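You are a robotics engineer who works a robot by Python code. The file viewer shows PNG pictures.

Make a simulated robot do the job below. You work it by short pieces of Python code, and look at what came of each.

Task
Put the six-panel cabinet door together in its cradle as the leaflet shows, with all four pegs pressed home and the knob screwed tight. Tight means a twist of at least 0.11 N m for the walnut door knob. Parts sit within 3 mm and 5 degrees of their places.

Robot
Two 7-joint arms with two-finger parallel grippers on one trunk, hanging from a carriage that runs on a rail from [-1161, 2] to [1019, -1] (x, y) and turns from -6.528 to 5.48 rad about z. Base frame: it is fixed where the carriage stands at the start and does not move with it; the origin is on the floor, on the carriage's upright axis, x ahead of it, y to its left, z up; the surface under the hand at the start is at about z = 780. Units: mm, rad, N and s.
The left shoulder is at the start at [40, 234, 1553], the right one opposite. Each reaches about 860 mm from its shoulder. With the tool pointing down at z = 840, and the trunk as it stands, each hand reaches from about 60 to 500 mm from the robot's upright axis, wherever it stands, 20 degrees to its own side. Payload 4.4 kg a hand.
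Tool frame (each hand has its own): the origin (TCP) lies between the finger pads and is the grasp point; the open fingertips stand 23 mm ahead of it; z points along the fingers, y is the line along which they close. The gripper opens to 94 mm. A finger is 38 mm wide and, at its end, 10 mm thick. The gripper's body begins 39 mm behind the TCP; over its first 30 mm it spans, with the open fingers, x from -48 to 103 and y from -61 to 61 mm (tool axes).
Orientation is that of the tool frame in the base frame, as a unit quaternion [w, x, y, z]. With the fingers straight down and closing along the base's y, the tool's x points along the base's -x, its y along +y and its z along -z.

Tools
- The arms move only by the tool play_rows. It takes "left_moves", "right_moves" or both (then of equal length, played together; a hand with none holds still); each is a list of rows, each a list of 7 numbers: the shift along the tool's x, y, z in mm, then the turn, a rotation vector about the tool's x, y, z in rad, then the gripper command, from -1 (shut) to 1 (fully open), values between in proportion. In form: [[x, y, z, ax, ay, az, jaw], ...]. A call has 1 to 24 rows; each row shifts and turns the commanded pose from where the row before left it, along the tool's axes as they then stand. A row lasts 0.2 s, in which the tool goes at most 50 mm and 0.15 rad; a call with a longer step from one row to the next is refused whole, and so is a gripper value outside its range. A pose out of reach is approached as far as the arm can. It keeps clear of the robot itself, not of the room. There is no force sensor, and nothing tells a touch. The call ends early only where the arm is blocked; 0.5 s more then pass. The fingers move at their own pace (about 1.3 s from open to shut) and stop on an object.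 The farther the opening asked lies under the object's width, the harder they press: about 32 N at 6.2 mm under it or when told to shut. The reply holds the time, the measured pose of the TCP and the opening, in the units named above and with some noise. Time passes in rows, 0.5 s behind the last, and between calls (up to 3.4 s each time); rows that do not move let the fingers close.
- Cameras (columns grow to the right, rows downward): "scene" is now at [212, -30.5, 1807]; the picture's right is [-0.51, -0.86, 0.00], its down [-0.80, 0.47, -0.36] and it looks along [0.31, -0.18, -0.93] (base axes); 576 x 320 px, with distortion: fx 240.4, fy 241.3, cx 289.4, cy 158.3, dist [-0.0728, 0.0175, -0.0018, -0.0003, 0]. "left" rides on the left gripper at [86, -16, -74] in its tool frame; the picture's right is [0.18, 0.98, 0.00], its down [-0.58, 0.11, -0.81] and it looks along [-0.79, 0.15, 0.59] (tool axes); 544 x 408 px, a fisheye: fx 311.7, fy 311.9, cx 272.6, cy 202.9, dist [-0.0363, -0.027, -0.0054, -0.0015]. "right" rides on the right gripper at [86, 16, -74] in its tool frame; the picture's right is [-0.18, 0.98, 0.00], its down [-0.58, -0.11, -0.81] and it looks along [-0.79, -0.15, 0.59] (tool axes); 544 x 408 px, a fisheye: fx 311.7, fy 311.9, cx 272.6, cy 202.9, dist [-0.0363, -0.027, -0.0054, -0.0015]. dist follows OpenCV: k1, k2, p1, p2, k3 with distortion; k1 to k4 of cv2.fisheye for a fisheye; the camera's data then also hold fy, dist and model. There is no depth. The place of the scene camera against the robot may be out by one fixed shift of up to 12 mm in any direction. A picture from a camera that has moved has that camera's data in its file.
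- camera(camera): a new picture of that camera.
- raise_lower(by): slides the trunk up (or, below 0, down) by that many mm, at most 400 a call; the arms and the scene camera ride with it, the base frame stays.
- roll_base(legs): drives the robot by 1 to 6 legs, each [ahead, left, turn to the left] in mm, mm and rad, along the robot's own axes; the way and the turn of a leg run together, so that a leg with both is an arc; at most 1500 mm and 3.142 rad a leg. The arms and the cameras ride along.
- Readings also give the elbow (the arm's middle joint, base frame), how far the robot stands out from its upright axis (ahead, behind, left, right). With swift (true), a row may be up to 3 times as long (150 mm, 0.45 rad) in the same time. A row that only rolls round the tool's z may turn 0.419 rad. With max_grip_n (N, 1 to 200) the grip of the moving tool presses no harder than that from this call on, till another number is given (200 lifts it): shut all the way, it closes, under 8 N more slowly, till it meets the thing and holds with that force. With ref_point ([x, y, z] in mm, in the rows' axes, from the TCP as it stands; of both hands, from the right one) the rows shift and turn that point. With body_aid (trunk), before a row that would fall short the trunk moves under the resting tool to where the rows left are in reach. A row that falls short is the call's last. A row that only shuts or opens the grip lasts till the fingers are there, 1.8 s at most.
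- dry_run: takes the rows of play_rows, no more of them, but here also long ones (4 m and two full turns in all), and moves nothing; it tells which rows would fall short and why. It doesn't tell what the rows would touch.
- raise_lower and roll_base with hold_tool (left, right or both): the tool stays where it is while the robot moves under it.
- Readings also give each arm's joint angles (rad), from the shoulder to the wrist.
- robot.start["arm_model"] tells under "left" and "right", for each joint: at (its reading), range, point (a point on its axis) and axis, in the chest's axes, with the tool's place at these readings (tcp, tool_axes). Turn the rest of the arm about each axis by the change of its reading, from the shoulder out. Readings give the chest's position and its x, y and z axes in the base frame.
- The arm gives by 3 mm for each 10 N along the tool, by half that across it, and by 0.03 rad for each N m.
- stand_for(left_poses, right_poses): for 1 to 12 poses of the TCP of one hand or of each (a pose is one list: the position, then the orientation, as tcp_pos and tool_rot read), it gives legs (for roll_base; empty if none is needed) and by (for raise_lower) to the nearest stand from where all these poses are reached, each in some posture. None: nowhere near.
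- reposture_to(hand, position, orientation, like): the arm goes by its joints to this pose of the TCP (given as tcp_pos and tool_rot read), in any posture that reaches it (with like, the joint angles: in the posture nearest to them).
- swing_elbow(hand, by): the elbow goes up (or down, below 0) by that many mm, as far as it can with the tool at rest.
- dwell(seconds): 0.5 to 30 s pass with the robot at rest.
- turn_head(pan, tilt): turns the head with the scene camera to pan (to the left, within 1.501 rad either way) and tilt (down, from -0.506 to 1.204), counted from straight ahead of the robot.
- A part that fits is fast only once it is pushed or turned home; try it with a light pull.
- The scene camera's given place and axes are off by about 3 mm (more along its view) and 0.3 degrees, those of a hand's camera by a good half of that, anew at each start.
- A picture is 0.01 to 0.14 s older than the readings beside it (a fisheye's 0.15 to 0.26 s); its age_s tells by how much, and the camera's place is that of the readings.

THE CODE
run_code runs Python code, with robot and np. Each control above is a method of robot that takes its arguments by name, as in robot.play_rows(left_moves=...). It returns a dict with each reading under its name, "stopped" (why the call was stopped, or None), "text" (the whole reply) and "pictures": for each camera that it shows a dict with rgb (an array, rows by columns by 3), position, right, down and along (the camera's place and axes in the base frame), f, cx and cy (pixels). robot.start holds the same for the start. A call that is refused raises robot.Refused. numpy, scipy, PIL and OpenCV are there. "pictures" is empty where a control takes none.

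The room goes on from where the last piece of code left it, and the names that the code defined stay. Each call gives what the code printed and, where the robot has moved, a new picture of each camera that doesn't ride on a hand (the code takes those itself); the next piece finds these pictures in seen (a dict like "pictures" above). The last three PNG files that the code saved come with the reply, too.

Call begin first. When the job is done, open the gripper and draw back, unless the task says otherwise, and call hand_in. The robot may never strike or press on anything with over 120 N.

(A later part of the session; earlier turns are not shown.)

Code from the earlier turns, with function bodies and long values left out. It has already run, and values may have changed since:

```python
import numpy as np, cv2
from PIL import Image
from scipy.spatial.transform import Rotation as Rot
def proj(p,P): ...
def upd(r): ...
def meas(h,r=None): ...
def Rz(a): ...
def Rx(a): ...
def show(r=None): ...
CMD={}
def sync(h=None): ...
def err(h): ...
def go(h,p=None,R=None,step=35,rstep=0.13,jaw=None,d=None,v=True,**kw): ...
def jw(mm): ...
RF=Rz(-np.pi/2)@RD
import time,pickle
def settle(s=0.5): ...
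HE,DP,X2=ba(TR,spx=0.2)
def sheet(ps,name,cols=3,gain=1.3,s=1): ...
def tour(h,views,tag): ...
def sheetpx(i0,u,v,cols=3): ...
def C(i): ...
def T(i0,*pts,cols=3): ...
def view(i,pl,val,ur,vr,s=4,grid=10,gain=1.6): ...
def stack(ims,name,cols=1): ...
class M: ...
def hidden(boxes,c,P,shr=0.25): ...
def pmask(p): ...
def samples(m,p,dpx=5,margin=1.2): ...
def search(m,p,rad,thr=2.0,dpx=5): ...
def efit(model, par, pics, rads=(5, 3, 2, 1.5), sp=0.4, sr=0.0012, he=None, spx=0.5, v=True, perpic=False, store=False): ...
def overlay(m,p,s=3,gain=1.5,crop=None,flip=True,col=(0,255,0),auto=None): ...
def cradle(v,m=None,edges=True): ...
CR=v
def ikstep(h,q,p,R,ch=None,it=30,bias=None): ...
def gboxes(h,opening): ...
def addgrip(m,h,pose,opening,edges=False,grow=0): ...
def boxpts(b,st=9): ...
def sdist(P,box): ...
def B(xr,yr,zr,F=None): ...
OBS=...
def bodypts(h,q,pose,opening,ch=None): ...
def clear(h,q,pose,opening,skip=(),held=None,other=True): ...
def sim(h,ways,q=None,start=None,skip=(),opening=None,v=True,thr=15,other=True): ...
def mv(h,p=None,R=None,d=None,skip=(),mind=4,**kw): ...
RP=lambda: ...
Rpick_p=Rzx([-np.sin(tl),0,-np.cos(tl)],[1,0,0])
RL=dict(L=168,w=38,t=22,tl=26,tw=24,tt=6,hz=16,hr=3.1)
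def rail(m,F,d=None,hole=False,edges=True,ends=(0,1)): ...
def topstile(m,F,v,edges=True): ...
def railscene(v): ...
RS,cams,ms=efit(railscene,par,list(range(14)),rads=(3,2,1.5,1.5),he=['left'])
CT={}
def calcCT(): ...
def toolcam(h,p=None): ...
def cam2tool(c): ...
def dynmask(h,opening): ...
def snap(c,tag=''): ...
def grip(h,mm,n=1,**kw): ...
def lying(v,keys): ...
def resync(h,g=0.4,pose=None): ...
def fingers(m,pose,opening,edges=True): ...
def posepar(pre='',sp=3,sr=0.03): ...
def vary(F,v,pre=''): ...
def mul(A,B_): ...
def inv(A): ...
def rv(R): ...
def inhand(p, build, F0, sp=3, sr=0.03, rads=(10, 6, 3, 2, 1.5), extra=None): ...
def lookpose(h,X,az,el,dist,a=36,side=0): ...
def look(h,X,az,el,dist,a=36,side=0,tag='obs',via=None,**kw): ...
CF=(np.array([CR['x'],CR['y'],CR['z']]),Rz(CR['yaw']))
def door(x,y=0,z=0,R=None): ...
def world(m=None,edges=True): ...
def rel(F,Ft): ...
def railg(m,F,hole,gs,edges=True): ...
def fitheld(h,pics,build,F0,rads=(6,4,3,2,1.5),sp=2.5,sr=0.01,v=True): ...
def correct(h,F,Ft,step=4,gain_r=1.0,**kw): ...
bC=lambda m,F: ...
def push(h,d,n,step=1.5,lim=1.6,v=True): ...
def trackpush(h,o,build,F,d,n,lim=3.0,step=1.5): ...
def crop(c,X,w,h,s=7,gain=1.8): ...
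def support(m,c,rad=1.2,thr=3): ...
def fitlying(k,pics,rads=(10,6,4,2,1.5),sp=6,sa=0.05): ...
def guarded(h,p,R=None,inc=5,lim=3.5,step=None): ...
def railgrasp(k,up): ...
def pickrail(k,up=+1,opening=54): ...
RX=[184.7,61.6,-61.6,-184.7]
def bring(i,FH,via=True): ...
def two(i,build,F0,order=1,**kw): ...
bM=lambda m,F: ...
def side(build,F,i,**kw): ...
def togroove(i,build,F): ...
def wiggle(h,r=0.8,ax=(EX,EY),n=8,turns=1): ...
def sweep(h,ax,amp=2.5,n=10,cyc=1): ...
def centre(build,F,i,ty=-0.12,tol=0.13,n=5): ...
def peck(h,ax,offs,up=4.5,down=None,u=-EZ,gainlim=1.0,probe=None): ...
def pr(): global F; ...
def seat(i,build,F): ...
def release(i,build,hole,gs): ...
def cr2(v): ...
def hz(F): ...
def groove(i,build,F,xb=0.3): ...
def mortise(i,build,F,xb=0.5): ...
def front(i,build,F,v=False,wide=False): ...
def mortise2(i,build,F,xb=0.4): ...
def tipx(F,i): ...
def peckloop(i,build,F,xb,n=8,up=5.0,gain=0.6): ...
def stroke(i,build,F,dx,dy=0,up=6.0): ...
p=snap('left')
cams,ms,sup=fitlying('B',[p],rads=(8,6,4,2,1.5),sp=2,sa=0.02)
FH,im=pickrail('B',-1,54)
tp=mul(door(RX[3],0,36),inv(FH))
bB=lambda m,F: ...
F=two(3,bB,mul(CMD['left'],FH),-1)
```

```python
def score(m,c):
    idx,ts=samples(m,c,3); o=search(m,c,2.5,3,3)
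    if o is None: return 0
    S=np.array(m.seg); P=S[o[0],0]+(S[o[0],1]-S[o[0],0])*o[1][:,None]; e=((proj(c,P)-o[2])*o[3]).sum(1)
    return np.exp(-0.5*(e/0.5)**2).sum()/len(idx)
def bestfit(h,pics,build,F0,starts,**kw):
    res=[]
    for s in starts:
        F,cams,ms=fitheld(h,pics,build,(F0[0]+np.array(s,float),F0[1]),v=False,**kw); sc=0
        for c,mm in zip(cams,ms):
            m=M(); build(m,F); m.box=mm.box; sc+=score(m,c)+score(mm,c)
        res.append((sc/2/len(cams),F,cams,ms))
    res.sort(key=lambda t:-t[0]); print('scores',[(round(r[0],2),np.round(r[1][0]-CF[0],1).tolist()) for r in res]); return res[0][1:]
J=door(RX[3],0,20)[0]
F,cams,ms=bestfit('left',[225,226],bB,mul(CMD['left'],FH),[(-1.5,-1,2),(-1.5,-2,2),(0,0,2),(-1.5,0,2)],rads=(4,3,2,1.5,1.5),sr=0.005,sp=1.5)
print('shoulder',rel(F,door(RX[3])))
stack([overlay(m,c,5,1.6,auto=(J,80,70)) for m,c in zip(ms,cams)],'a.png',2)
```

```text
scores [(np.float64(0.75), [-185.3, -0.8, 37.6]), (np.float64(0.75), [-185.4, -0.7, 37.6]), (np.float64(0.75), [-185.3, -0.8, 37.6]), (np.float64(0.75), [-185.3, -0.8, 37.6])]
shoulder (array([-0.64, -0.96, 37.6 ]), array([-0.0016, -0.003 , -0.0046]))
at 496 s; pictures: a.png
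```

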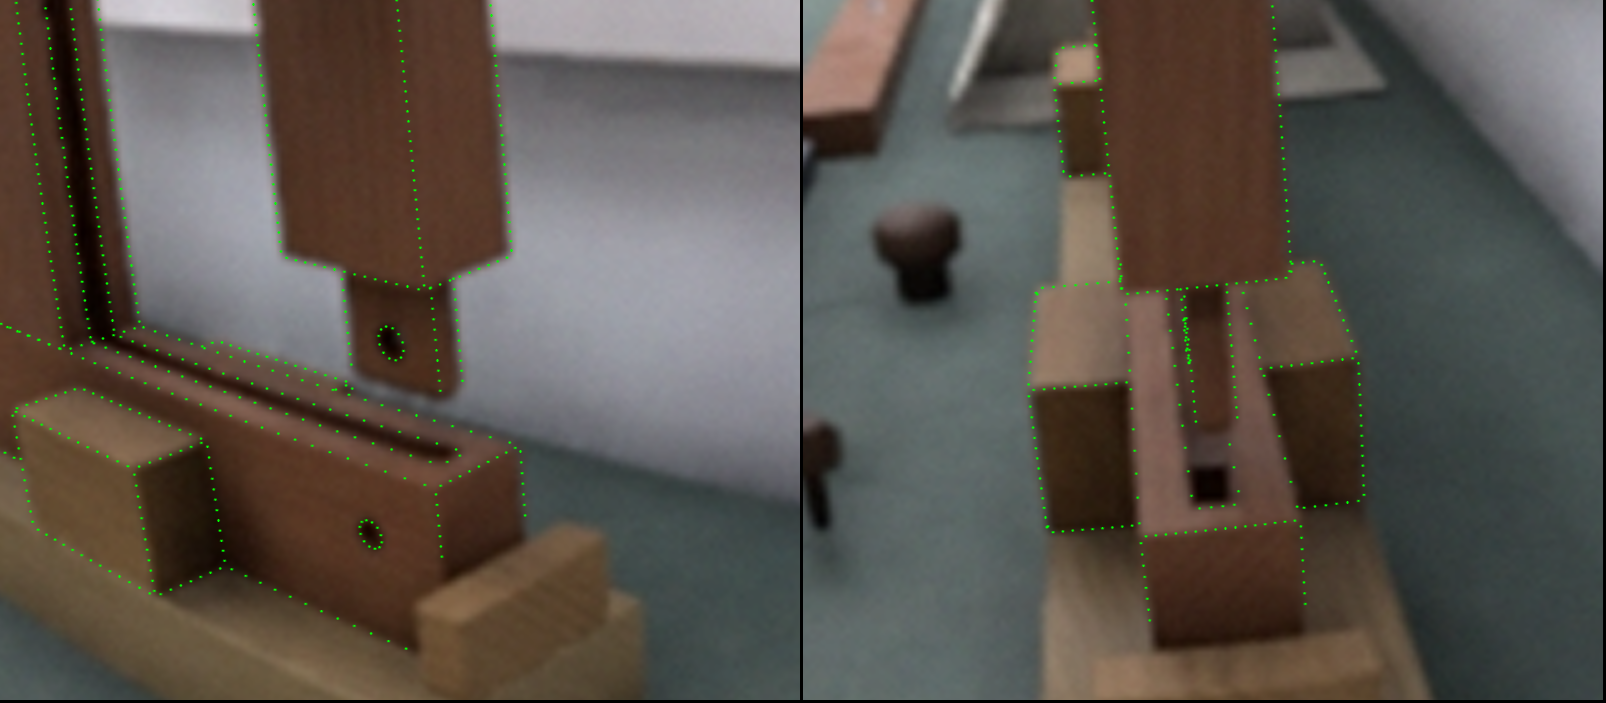

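```python
F=groove(3,bB,F,xb=1.8)
p=snap('right'); Image.fromarray(overlay(railg(world(),F,True,(1,)),C(p),7,1.8,auto=(J,70,60))).save('a.png'); print(err('left'))
```

```text
left cmd [  75.8 -397.7  985.5] err [-1.5  0.9  0.9] [-0.001 -0.005  0.003] open 37.6
side view (array([ 1.94, -0.27, 28.42]), array([-0.0011, -0.001 , -0.0025]))
  tip [ 1.97 -0.3   2.42]
side view (array([ 1.98, -0.3 , 28.54]), array([-0.0011, -0.001 , -0.0029]))
  tip [ 2.   -0.33  2.54]
side view (array([ 1.96, -0.34, 28.58]), array([-0.0009, -0.001 , -0.0032]))
  tip [ 1.98 -0.36  2.58]
side view (array([ 1.96, -0.36, 28.63]), array([-0.0014, -0.001 , -0.0039]))
0 cmd 2.4 read [ 2.2  0.2 -2.7] seen [-182.5    1.    26.5] [ 0.001 -0.001 -0.003] lag 0.3 rot [-0.002 -0.007  0.006]
1 cmd 4.9 read [ 0.7 -0.6 -4.9] seen [-182.3    1.    24.6] [ 0.001 -0.    -0.003] lag 0.9 rot [ 0.    -0.007  0.004]
2 cmd 7.3 read [ 0.5 -0.6 -5. ] seen [-182.6    0.9   24.1] [ 0.002 -0.001 -0.002] lag 2.8 rot [-0.004 -0.009  0.006]
caught, tip y 0.7949164897921868
off [-0.  -0.4 -0. ] advance 0.1 read [ 0.1 -0.2 -0.1]
off [-0.  -0.8 -0. ] advance 0.7 read [-0.5 -0.9 -0.7]
off [-0.  -1.2 -0. ] advance 0.7 read [-1.  -0.9 -0.7]
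off [0.  0.4 0. ] advance -0.9 read [0.2 1.3 0.9]
off [0.  0.8 0. ] advance -0.9 read [0.4 1.4 0.9]
off [-0.  -1.6 -0. ] advance 2.6 read [-0.3 -1.7 -2.6]
side view (array([ 2.41, -0.32, 22.19]), array([-0.0004, -0.0002, -0.0032]))
(array([-0.5,  0.8,  0.1]), array([ 0.001, -0.006,  0.005]))
at 512 s; pictures: scene, a.png
```

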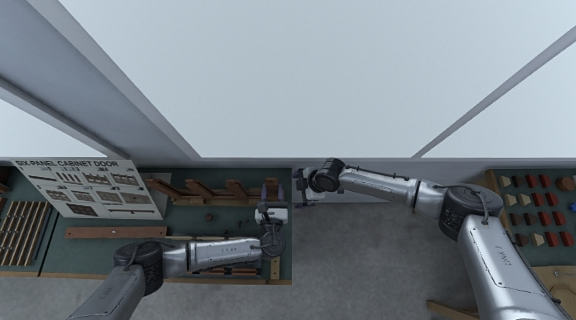

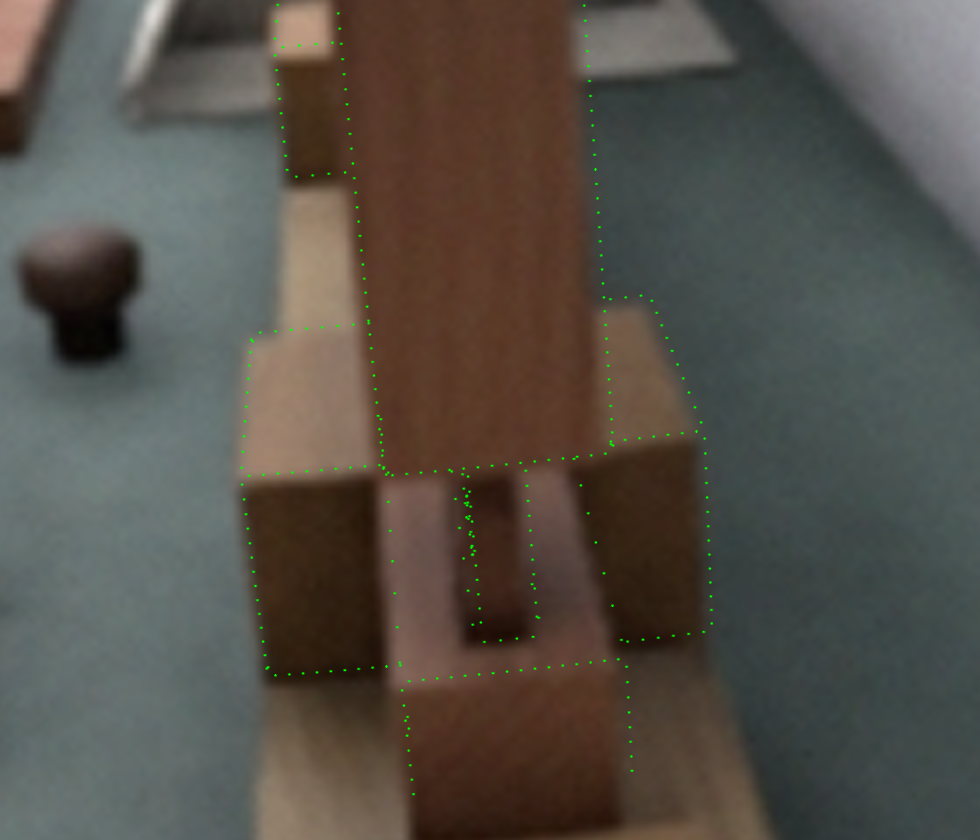

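```python
go('left',d=[0,0,-1.5],step=1); go('left',d=[-3.6,0,0],step=1)
look('right',J,46,20,292,mind=9); F,cams,ms=front(3,bB,(F[0]+[-2.4,0,-1.5],F[1]))
for k in range(5):
    m0=meas('left')[0]; go('left',d=[0,0,-1.5],step=1,v=False); F,cams,ms=front(3,bB,(F[0]+[0,0,(meas('left')[0]-m0)[2]],F[1]))
    if hz(F)<15.5: break
print(err('left'))
stack([overlay(m,c,7,1.8,auto=(J,90,60)) for m,c in zip(ms,cams)],'a.png',1)
```

```text
left cmd [  75.8 -398.5  972.7] err [-0.4  1.3  0.7] [ 0.    -0.007  0.004] open 37.6
left cmd [  72.2 -398.5  972.7] err [-0.6  1.6 -0.1] [-0.001 -0.009  0.003] open 37.6
front view (array([ 0.12, -0.1 , 19.54]), array([ 0.0009, -0.0013, -0.    ])) tip x 0.15 support [  0.8 126. ] [  0.87 439.  ]
front view (array([ 0.12, -0.1 , 19.28]), array([ 0.0024, -0.0016,  0.    ])) tip x 0.16 support [  0.8 124. ] [  0.88 435.  ]
front view (array([ 0.24, -0.1 , 18.36]), array([ 0.0022, -0.0004, -0.    ])) tip x 0.26 support [  0.77 124.  ] [  0.87 434.  ]
front view (array([-0.06, -0.1 , 16.33]), array([ 0.0015, -0.0001, -0.0001])) tip x -0.06 support [  0.77 116.  ] [  0.89 418.  ]
front view (array([-0.15, -0.1 , 14.65]), array([ 0.0014, -0.0004, -0.    ])) tip x -0.14 support [  0.79 112.  ] [  0.88 408.  ]
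(array([1.6, 0.8, 1.2]), array([-0.001, -0.006,  0.007]))
at 518 s; pictures: scene, a.png
```

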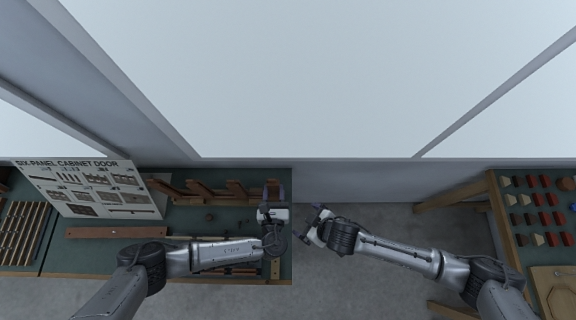

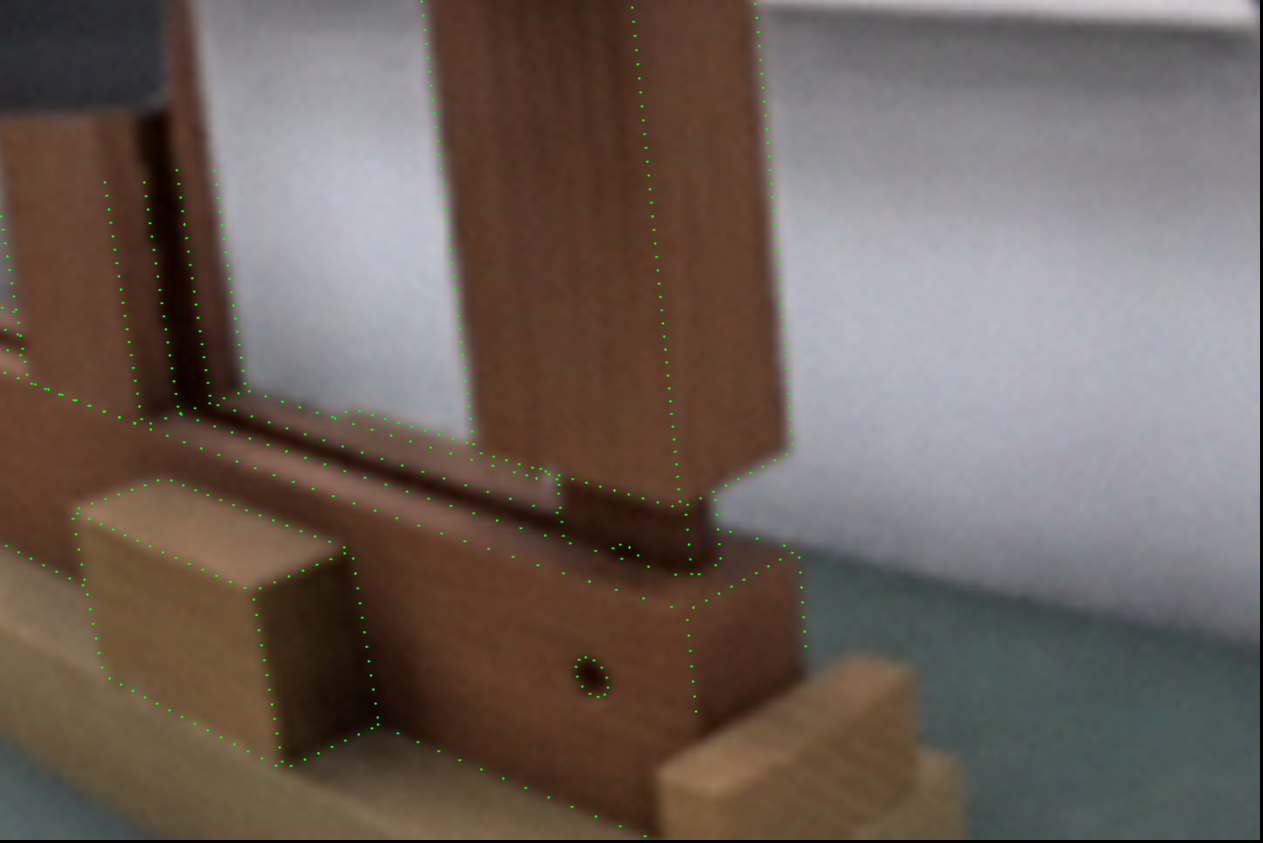

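```python
go('left',d=[0.6,0,0])
F,cams,ms=seat(3,bB,F)
assert hz(F)<1.8
release(3,bB,True,(1,))
mv('right',[-150,-290,1000],RF); mv('left',[230,-270,1020]); mv('left',[260,-200,1000],Rpick_p); mv('left',[260,-230,1000],RF); grip('left',94)
r=upd(robot.roll_base(legs=[[0,235,0]])); sync(); show()
pickle.dump(dict(CR=CR,HE=HE,CT=CT,RS=RS,RL=RL),open('state.pkl','wb'))
```

```text
left cmd [  72.8 -398.5  966.7] err [1.2 0.8 1.1] [ 0.001 -0.003  0.003] open 37.6
0 cmd 2.5 read [ 0.4  0.2 -2.8] seen [-184.5   -0.    12.7] [0.    0.001 0.   ] lag 0.5 rot [ 0.002 -0.001  0.004]
1 cmd 5.0 read [-1.   1.1 -4.8] seen [-184.7    0.1   10.4] [-0.001  0.001 -0.   ] lag 0.7 rot [ 0.001 -0.002  0.005]
2 cmd 7.5 read [-1.7  1.5 -7.7] seen [-184.6   -0.1    8. ] [-0.001  0.002 -0.   ] lag 0.8 rot [ 0.002 -0.001  0.004]
3 cmd 10.0 read [-1.1  1.1 -9.1] seen [-184.9    0.1    5.8] [-0.002  0.002 -0.   ] lag 1.2 rot [ 0.002 -0.001  0.004]
4 cmd 12.5 read [ -1.6   0.8 -13. ] seen [-184.6   -0.1    2.7] [-0.003  0.003 -0.   ] lag 0.5 rot [ 0.001 -0.004  0.007]
5 cmd 15.0 read [ -1.6   2.  -14. ] seen [-184.7   -0.2    1.7] [-0.003  0.002 -0.   ] lag 2.0 rot [-0.001 -0.004  0.005]
6 cmd 17.5 read [ -1.7   2.3 -14.1] seen [-184.8   -0.2    1.5] [-0.003  0.003 -0.   ] lag 4.3 rot [-0.003 -0.003  0.003]
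left cmd [  72.8 -398.5  951.2] err [-0.3  3.   2.2] [-0.002 -0.003  0.004] open 37.6
left opening 59.4 err [-0.   1.8  1.6] [-0.002 -0.003  0.004]
left cmd [  72.8 -343.5  961.2] err [0.7 0.9 1.5] [-0.001 -0.004  0.005] open 59.4
x=-0.21(0.23)  y=-0.42(0.31)  z=0.80(0.56)  a=-0.0013(0.0038)  b=-0.0019(0.0021)  c=0.0038(0.0072)
   pic (250, 317, 0.19) dp [-1.51 -0.83 -0.  ] [-0.5 -2.8  0.8]
   pic (251, 434, 0.17) dp [ 1.33 -0.64  0.89] [-2.5 -0.5 -1.1]
(array([-0.2 , -0.42,  0.8 ]), array([-0.0013, -0.0019,  0.0038]))
right cmd [-150. -290. 1000.] err [ 0.6 -1.3  1.3] [-0.001 -0.001 -0.003] open 94.3
left cmd [ 230. -270. 1020.] err [-0.2  4.1  1.8] [-0.001 -0.001  0.003] open 59.4
left cmd [ 260. -200. 1000.] err [-0.7  1.9  1.3] [ 0.003 -0.001  0.006] open 59.4
left cmd [ 260. -230. 1000.] err [-0.9  2.2  2.3] [ 0.003 -0.006  0.004] open 59.4
left opening 93.6 err [-0.8  2.2  2.3] [ 0.003 -0.006  0.004]
left [499.0, -228.1, 1001.5] [0.001, 0.706, 0.709, 0.003] open 93.6 q [-0.164, 0.791, -0.686, 2.244, 0.454, -1.562, 0.918] elb [745.0, -18.0, 1194.3]
right [90.4, -289.1, 1001.2] [0.001, 0.707, 0.707, 0.0] open 94.3 q [0.297, 0.721, -1.103, 2.103, 0.578, -1.566, 1.15] elb [-206.4, -143.5, 1192.6]
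base [259.4, 0.5, -1.571] chest [260.3, -0.4, 1473.5] out [341.0, 94.0, 569.0, 536.0] t 542.0 stopped None
at 542 s; pictures: scene, a.png
```

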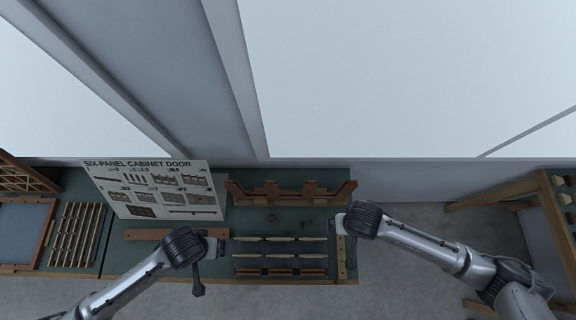

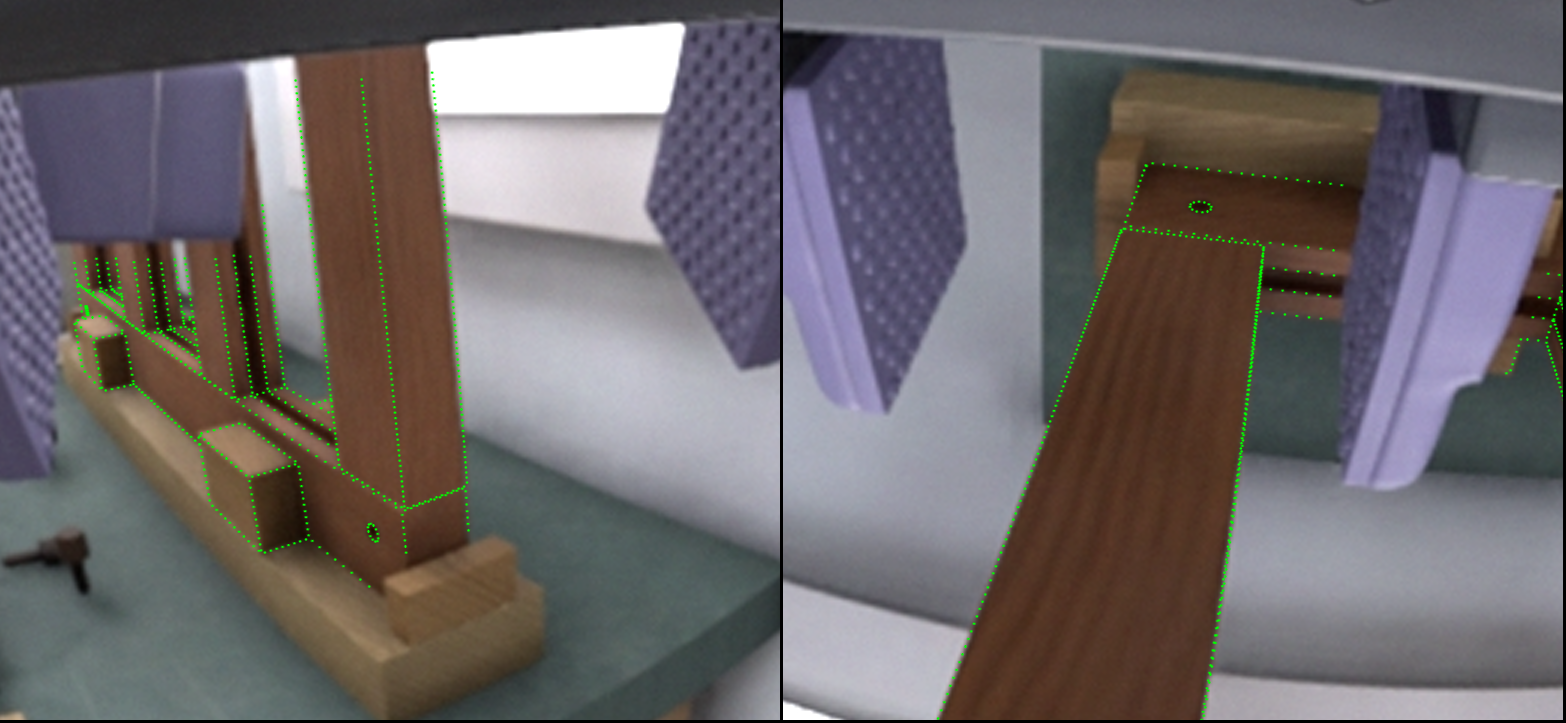

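```python
def shot(h,p,R,**kw):
    mv(h,p,R,v=False,**kw); resync(h,0.4); settle(); return snap(h)
r1=shot('left',[400,-110,900],RF); r2=shot('left',[400,-150,895],Rz(-1.57)@Rx(0.1)@RF); r3=shot('left',[330,-235,930],Rz(-1.3)@Rx(0.15)@RF)
mv('left',[500,-220,1000],RF)
r4=shot('right',[200,-110,900],RF); r5=shot('right',[190,-150,895],Rz(1.57)@Rx(0.1)@RF); r6=shot('right',[260,-235,930],Rz(1.3)@Rx(0.15)@RF)
mv('right',[80,-250,1000],RF)
sheet([r1,r2,r3,r4,r5,r6],'s.png',3,1.5,1.1)
stack([view(r1['id'],'y',-206,(480,230),(880,770),3.5,10,1.6),view(r4['id'],'y',-206,(370,120),(880,770),3.5,10,1.6),view(r1['id'],'z',814,(480,230),(-175,-120),3.5,10,1.6),view(r4['id'],'z',814,(370,120),(-175,-120),3.5,10,1.6)],'a.png',2)
```

```text
Traceback (most recent call last):
  File "code77", line 4, in <module>
    r1=shot('left',[400,-110,900],RF); r2=shot('left',[400,-150,895],Rz(-1.57)@Rx(0.1)@RF); r3=shot('left',[330,-235,930],Rz(-1.3)@Rx(0.15)@RF)
                                          ~~~~^^^^^^^^^^^^^^^^^^^^^^^^^^^^^^^^^^^^^^^^^^^^
  File "code77", line 3, in shot
    mv(h,p,R,v=False,**kw); resync(h,0.4); settle(); return snap(h)
    ~~^^^^^^^^^^^^^^^^^^^^
RuntimeError: too near: {'hand-panels2': 1.2}
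at 544 s; pictures: scene
```

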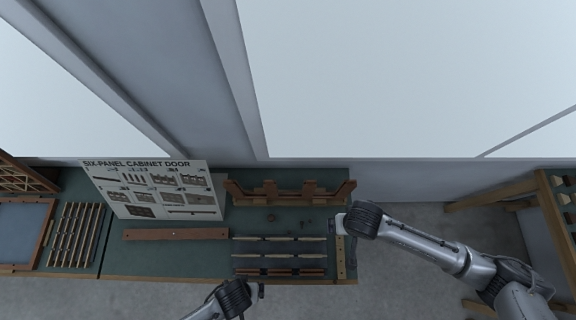

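```python
r2=shot('left',[400,-150,912],Rz(-1.57)@Rx(0.1)@RF); r3=shot('left',[330,-235,930],Rz(-1.3)@Rx(0.15)@RF)
mv('left',[500,-220,1000],RF)
r4=shot('right',[200,-110,905],RF); r5=shot('right',[190,-150,912],Rz(1.57)@Rx(0.1)@RF); r6=shot('right',[260,-235,930],Rz(1.3)@Rx(0.15)@RF)
mv('right',[80,-250,1000],RF)
sheet([r1,r2,r3,r4,r5,r6],'s.png',3,1.5,1.1)
stack([view(r1['id'],'y',-206,(480,230),(880,770),3.5,10,1.6),view(r4['id'],'y',-206,(370,120),(880,770),3.5,10,1.6),view(r1['id'],'z',814,(480,230),(-175,-120),3.5,10,1.6),view(r4['id'],'z',814,(370,120),(-175,-120),3.5,10,1.6)],'a.png',2)
```

```text
left cmd [ 500. -220. 1000.] err [1.2 0.3 0.3] [-0.003  0.003  0.003] open 93.6
right cmd [  80. -250. 1000.] err [-0.4  0.3  1. ] [-0.001  0.004 -0.003] open 94.3
at 563 s; pictures: scene, s.png, a.png
```

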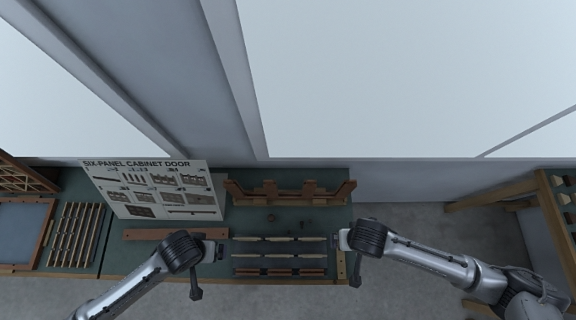

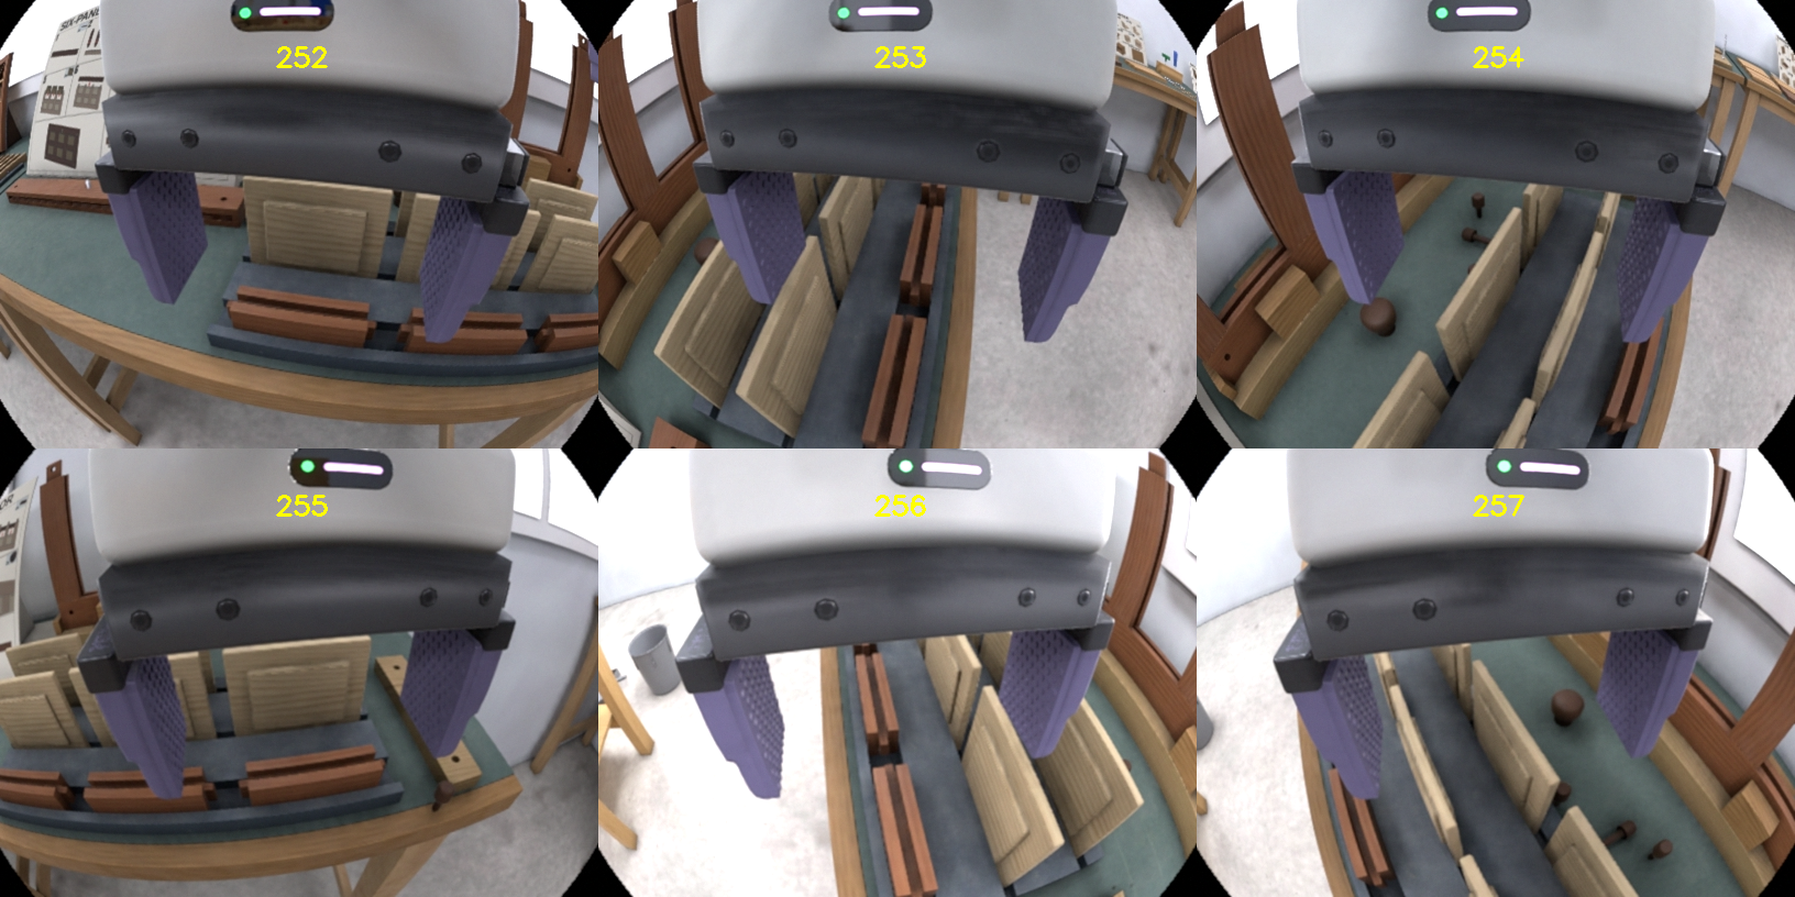

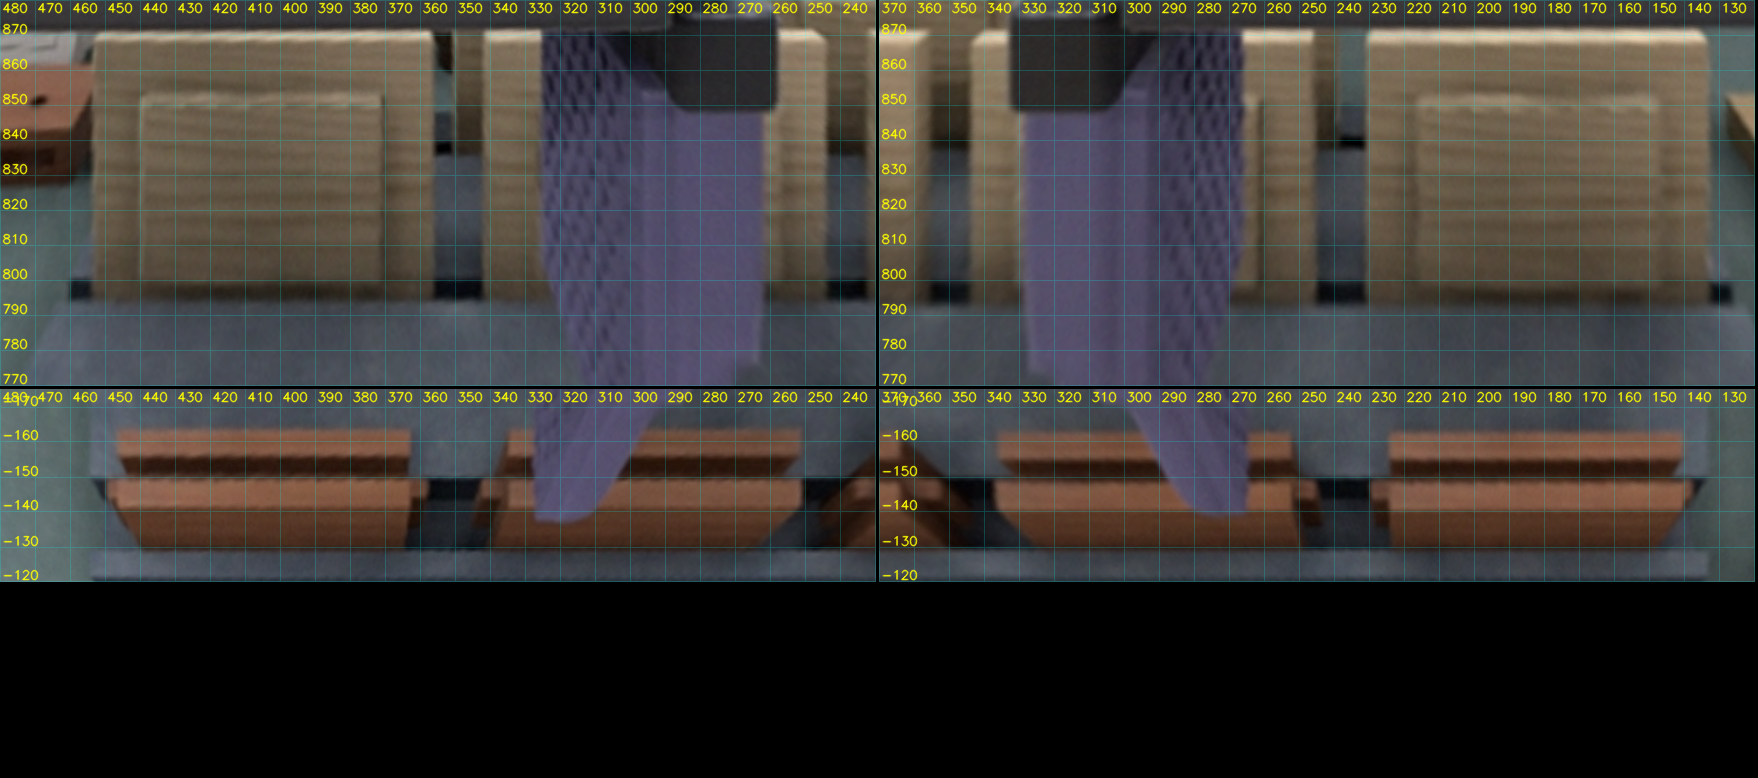

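```python
def panel(m,F,d,edges=True):
    # origin: middle of the top edge
    w=d['pw']/2; t=d['pt']/2; m.cube((-w,w),(-t,t),(-d['ph'],0),F,edges)
    m.cube((-w+d['fm'],w-d['fm']),(0,t+d['ft']),(-d['ph']+d['fm'],-d['fm']),F,False)
    if edges and d.get('fe',1): m.rect(1,t+d['ft'],(-w+d['fm'],w-d['fm']),(-d['ph']+d['fm'],-d['fm']),F)
    return m
def muntin(m,F,d,edges=True):
    w=d['mw']/2; g=d['mg']/2
    for s in(-1,1): m.cube((-w,w),(s*g,s*11),(-d['mh'],0),F,edges)
    m.cube((-w,w),(-g,g),(-d['mh']+7,-7),F,False)
    for s in(-1,1): m.cube((s*w,s*(w+d['ml'])),(-2.9,2.9),(-d['mh']+d['mz'],-d['mz']),F,edges)
    return m
def rack(v):
    m=M()
    for r in (0,1):
        for c in range(3): panel(m,(np.array([v['px%d%d'%(r,c)],v['py%d%d'%(r,c)],v['pz']]),Rx(v['pa%d%d'%(r,c)])),v)
    for c in range(3): muntin(m,(np.array([v['mx%d'%c],v['my%d'%c],v['mtop']]),np.eye(3)),v)
    m.cube((126,462),(-285,-163),(780,795),None,False); m.cube((126,462),(-141,-130),(780,795),None,False)
    return m
par=dict(pw=(97,1),pt=(5.8,.5),ph=(82,.3),fm=(14.5,1),ft=(3,1),pz=(866,2),mw=(84,1),mg=(6.7,.5),mh=(30,.3),ml=(6,1),mz=(7,1),mtop=(814,2))
for r,y in enumerate([-209,-265]):
    for c,x in enumerate([404.7,293,181.3]): par.update({'px%d%d'%(r,c):(x,1.5),'py%d%d'%(r,c):(y,2),'pa%d%d'%(r,c):(0,.02)})
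for c,x in enumerate([404.7,293,181.3]): par.update({'mx%d'%c:(x,1.5),'my%d'%c:(-152,1.5)})
RK,cams,ms=efit(rack,par,[r1,r2,r3,r4,r5,r6,21,22,23,32,33,34],rads=(6,4,3,2,1.5),sp=0.8,sr=0.002)
stack([overlay(ms[0],cams[k],3.2,1.4,(130,0,400,240)) for k in (0,1,2,4)],'a.png',2)
```

```text
pw=96.43(0.13)  pt=5.44(0.04)  ph=82.16(0.17)  fm=14.41(0.05)  ft=2.12(0.04)  pz=869.18(0.30)  mw=83.75(0.14)  mg=6.98(0.06)  mh=29.75(0.27)  ml=5.87(0.09)  mz=7.30(0.13)  mtop=813.67(0.34)  px00=405.65(0.27)  py00=-207.90(0.25)  pa00=0.0059(0.0017)  px01=293.52(0.23)  py01=-207.80(0.25)  pa01=0.0069(0.0015)  px02=181.34(0.25)  py02=-207.73(0.25)  pa02=0.0058(0.0017)  px10=405.79(0.28)  py10=-262.99(0.29)  pa10=-0.0002(0.0023)  px11=293.45(0.23)  py11=-262.89(0.29)  pa11=0.0029(0.0019)  px12=181.24(0.26)  py12=-262.85(0.29)  pa12=0.0038(0.0021)  mx0=405.44(0.29)  my0=-152.73(0.25)  mx1=293.43(0.23)  my1=-152.63(0.24)  mx2=181.41(0.26)  my2=-152.51(0.24)
   pic (252, 492, 0.22) dp [ 0.82 -0.15  0.14] [ 1.2  0.8 -1.2]
   pic (253, 583, 0.19) dp [ 0.03  0.82 -0.49] [-0.4 -0.1  0.5]
   pic (254, 485, 0.28) dp [ 0.48  0.28 -0.53] [ 0.2 -0.6  0.6]
   pic (255, 519, 0.21) dp [-1.25 -0.61 -0.14] [-0.5 -1.4 -0. ]
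   pic (256, 554, 0.22) dp [-1.11 -0.1   0.87] [0.1 0.1 2.5]
   pic (257, 464, 0.24) dp [-0.83 -0.02  0.77] [-0.  -0.4  1.2]
   pic (21, 596, 0.2) dp [ 0.45 -0.11 -0.45] [-0.8 -0.8 -0.2]
   pic (22, 722, 0.16) dp [ 0.3  -0.31  0.13] [ 0.4 -0.8 -1.3]
   pic (23, 693, 0.21) dp [ 0.62 -0.34 -0.42] [ 0.9 -0.4  0.4]
   pic (32, 472, 0.18) dp [ 0.29 -0.03 -1.09] [-2.1  1.4  1.5]
   pic (33, 410, 0.17) dp [-0.35 -1.38  0.32] [-1.   1.6  0.4]
   pic (34, 532, 0.21) dp [-0.66  0.92  0.44] [ 1.4 -0.9 -0. ]
at 563 s; pictures: a.png
```

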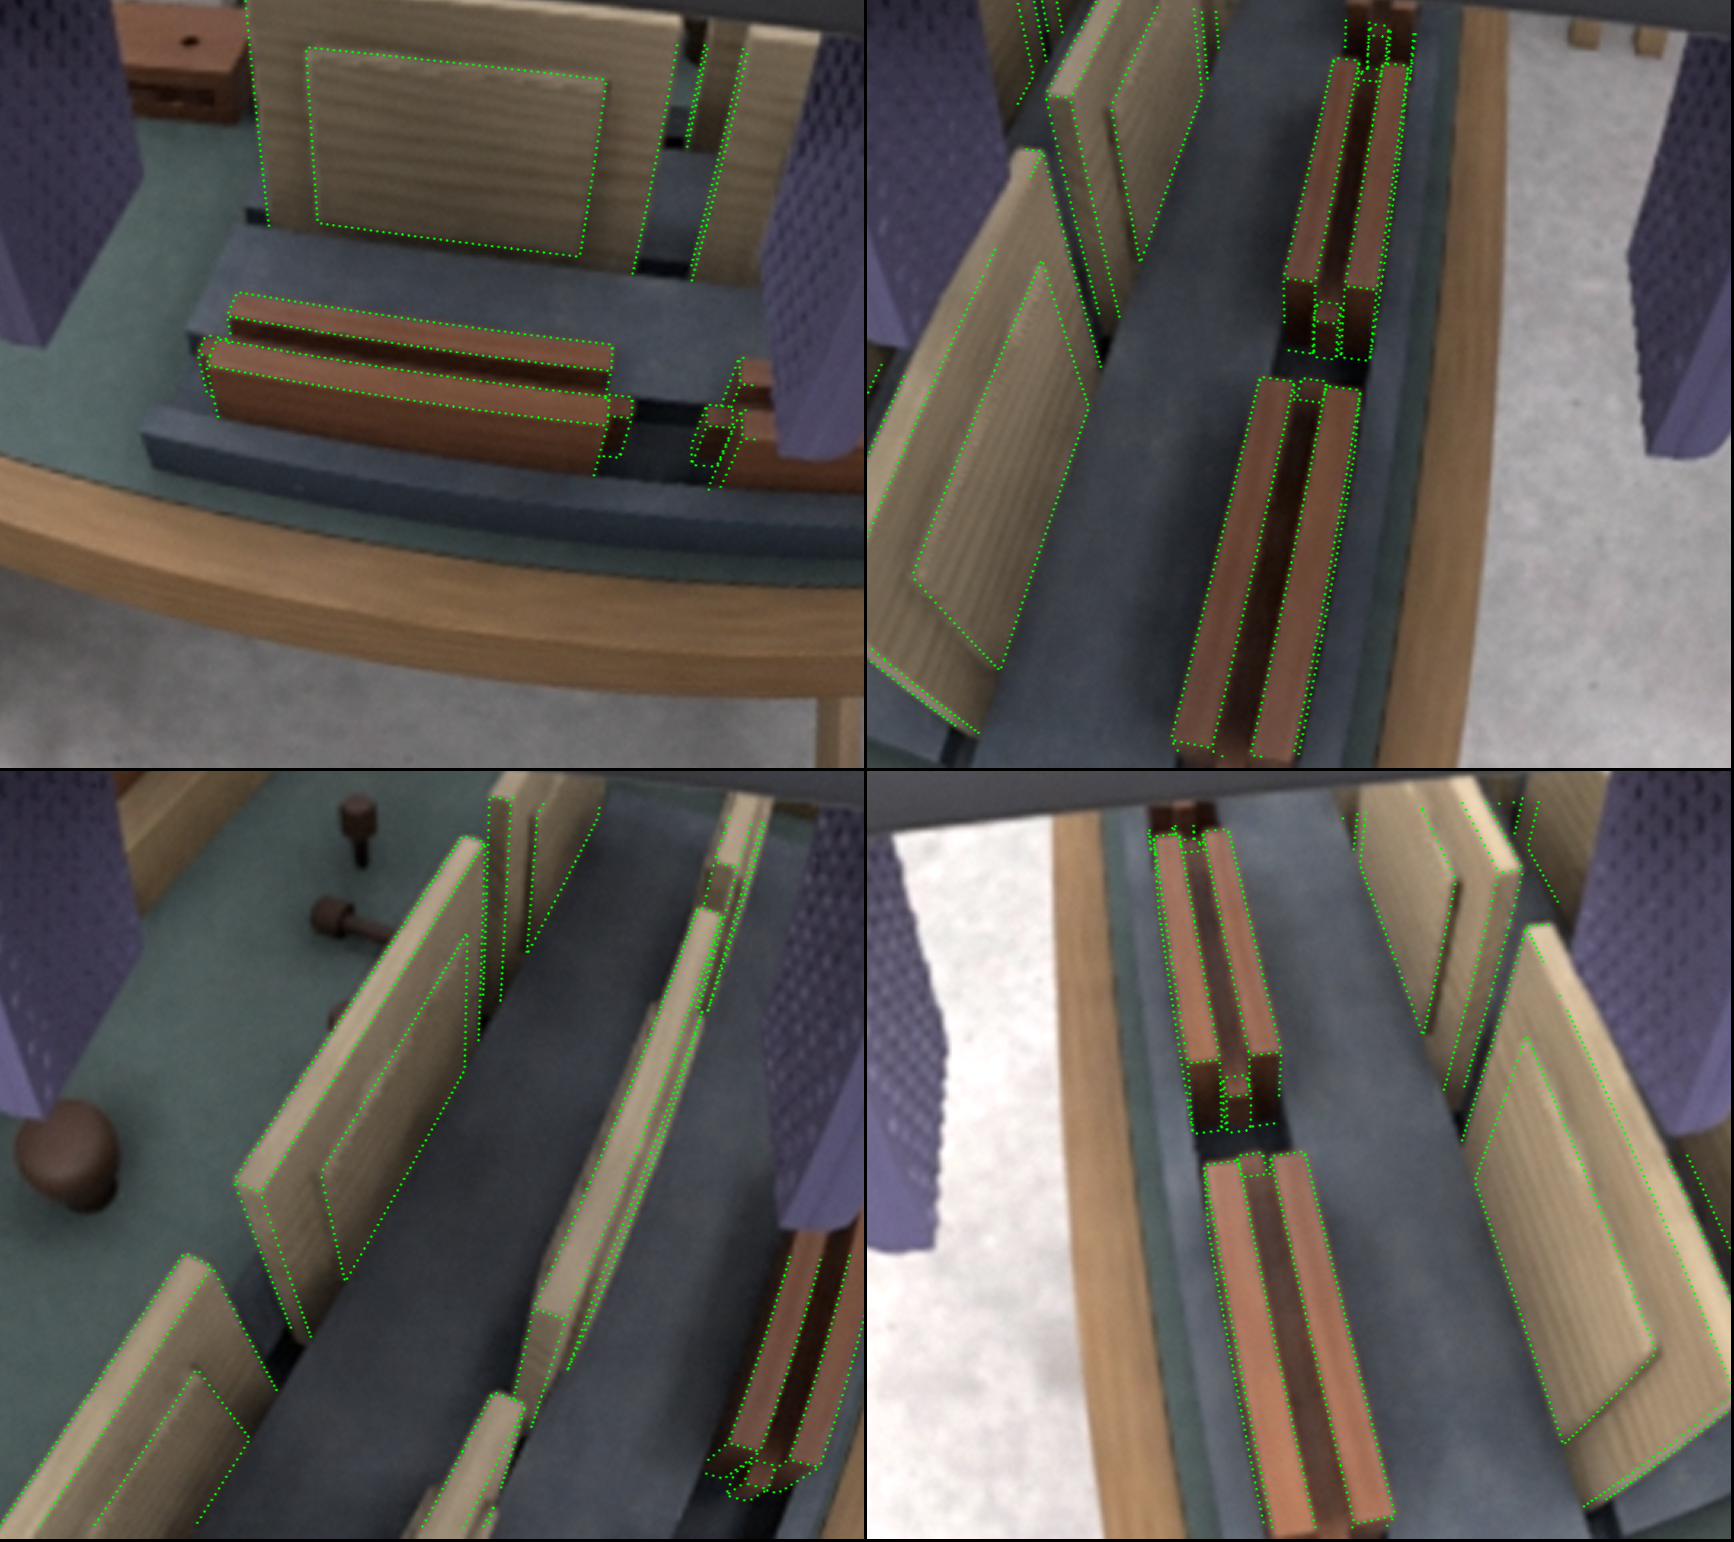

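```python
r=upd(robot.raise_lower(by=80)); sync(); show()
for i in range(4):
    OBS['rail%d'%i]=B((-19,19),(-11,11),(0,168.5),door(RX[i])); OBS['ten%d'%i]=B((-12,12),(-3,3),(168,194.6),door(RX[i]))
OBS['rails']=B((480,895),(-306,-248),(780,812))
TOP=168.3
t1=look('left',door(123,0,TOP)[0],0,35,200,mind=12); t2=look('left',door(60,0,TOP)[0],-65,40,230,mind=12,via=[420,-330,1130])
mv('left',[480,-280,1120],RF)
t3=look('right',door(-123,0,TOP)[0],0,35,200,mind=12); t4=look('right',door(-60,0,TOP)[0],75,40,230,mind=12,via=[100,-330,1130])
mv('right',[60,-300,1120],RF)
RT=[dict(x=0,y=0,a=0,b=0) for i in range(4)]
GS=[(-1,),(-1,1),(-1,1),(1,)]
def railpose(i,d): return door(RX[i]+d['x'],d['y'],0,Rot.from_rotvec([d['a'],d['b'],0]).as_matrix())
def frame(v,m=None,edges=True,free=range(4)):
    m=cradle(CR,m,edges)
    for i in range(4):
        d={k:RT[i][k]+(v[k+str(i)] if i in free else 0) for k in 'xyab'}; railg(m,railpose(i,d),i in(0,3),GS[i],edges)
    return m
def railpar(free=range(4),sp=0.3,sr=0.004): return {k+str(i):(0,s) for i in free for k,s in zip('xyab',[sp,sp,sr,sr])}
v,cams,ms=efit(frame,railpar(),[t1,t2,t3,t4],rads=(5,4,3,2,1.5),sp=1,sr=0.002)
for i in range(4): print(i,'top offset',np.round(mul(railpose(i,{k:v[k+str(i)] for k in 'xyab'}),(np.array([0,0,TOP]),np.eye(3)))[0]-door(RX[i],0,TOP)[0],2))
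stack([overlay(ms[0],c,1.6,1.5,(0,0,544,260)) for c in cams],'a.png',2); show()
```

```text
left [500.5, -219.9, 1080.6] [-0.001, 0.707, 0.707, -0.002] open 93.6 q [-0.225, 0.785, -0.635, 2.257, 0.436, -1.546, 0.883] elb [742.9, -1.1, 1279.7]
right [80.7, -250.3, 1079.7] [-0.003, 0.707, 0.707, -0.001] open 94.3 q [0.253, 0.777, -1.162, 2.187, 0.524, -1.548, 1.222] elb [-218.9, -122.5, 1276.1]
base [259.2, 0.5, -1.571] chest [258.5, 0.1, 1553.4] out [299.0, 94.0, 567.0, 553.0] t 564.8 stopped None
left cmd [ 480. -280. 1120.] err [-0.5  0.9  0.7] [ 0.001 -0.001  0.   ] open 93.6
right cmd [  60. -300. 1120.] err [-0.7 -1.2 -1.5] [-0.     0.003 -0.004] open 94.3
x0=0.10(0.23)  y0=-0.17(0.22)  a0=0.0009(0.0017)  b0=0.0015(0.0015)  x1=0.13(0.20)  y1=0.02(0.17)  a1=-0.0006(0.0013)  b1=0.0002(0.0015)  x2=-0.18(0.21)  y2=0.22(0.16)  a2=-0.0008(0.0013)  b2=-0.0004(0.0015)  x3=-0.13(0.24)  y3=0.05(0.22)  a3=-0.0007(0.0019)  b3=0.0001(0.0017)
   pic (258, 473, 0.15) dp [-0.05 -0.97  1.26] [-0.6 -0.5 -1.1]
   pic (259, 491, 0.23) dp [-0.06 -1.3   0.92] [-1.2 -0.1  0.7]
   pic (260, 474, 0.16) dp [-0.33 -0.52  0.95] [-1.2 -0.6 -1.4]
   pic (261, 390, 0.32) dp [-0.18  0.52 -0.01] [-1.  -1.6  0.4]
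0 top offset [ 0.35 -0.33 -0.  ]
1 top offset [ 0.16  0.13 -0.  ]
2 top offset [-0.24  0.36 -0.  ]
3 top offset [-0.11  0.16 -0.  ]
left [479.8, -279.4, 1120.6] [0.0, 0.707, 0.707, 0.001] open 93.6 q [0.033, 0.745, -0.709, 2.25, 0.571, -1.71, 0.937] elb [733.7, -73.0, 1264.8]
right [59.3, -301.2, 1118.5] [-0.001, 0.709, 0.706, -0.001] open 94.3 q [0.463, 0.853, -1.204, 2.194, 0.719, -1.536, 1.225] elb [-240.9, -169.8, 1317.4]
base [259.2, 0.5, -1.571] chest [257.3, -1.2, 1552.6] out [350.0, 94.0, 555.0, 573.0] t 582.1 stopped None
at 582 s; pictures: scene, a.png
```

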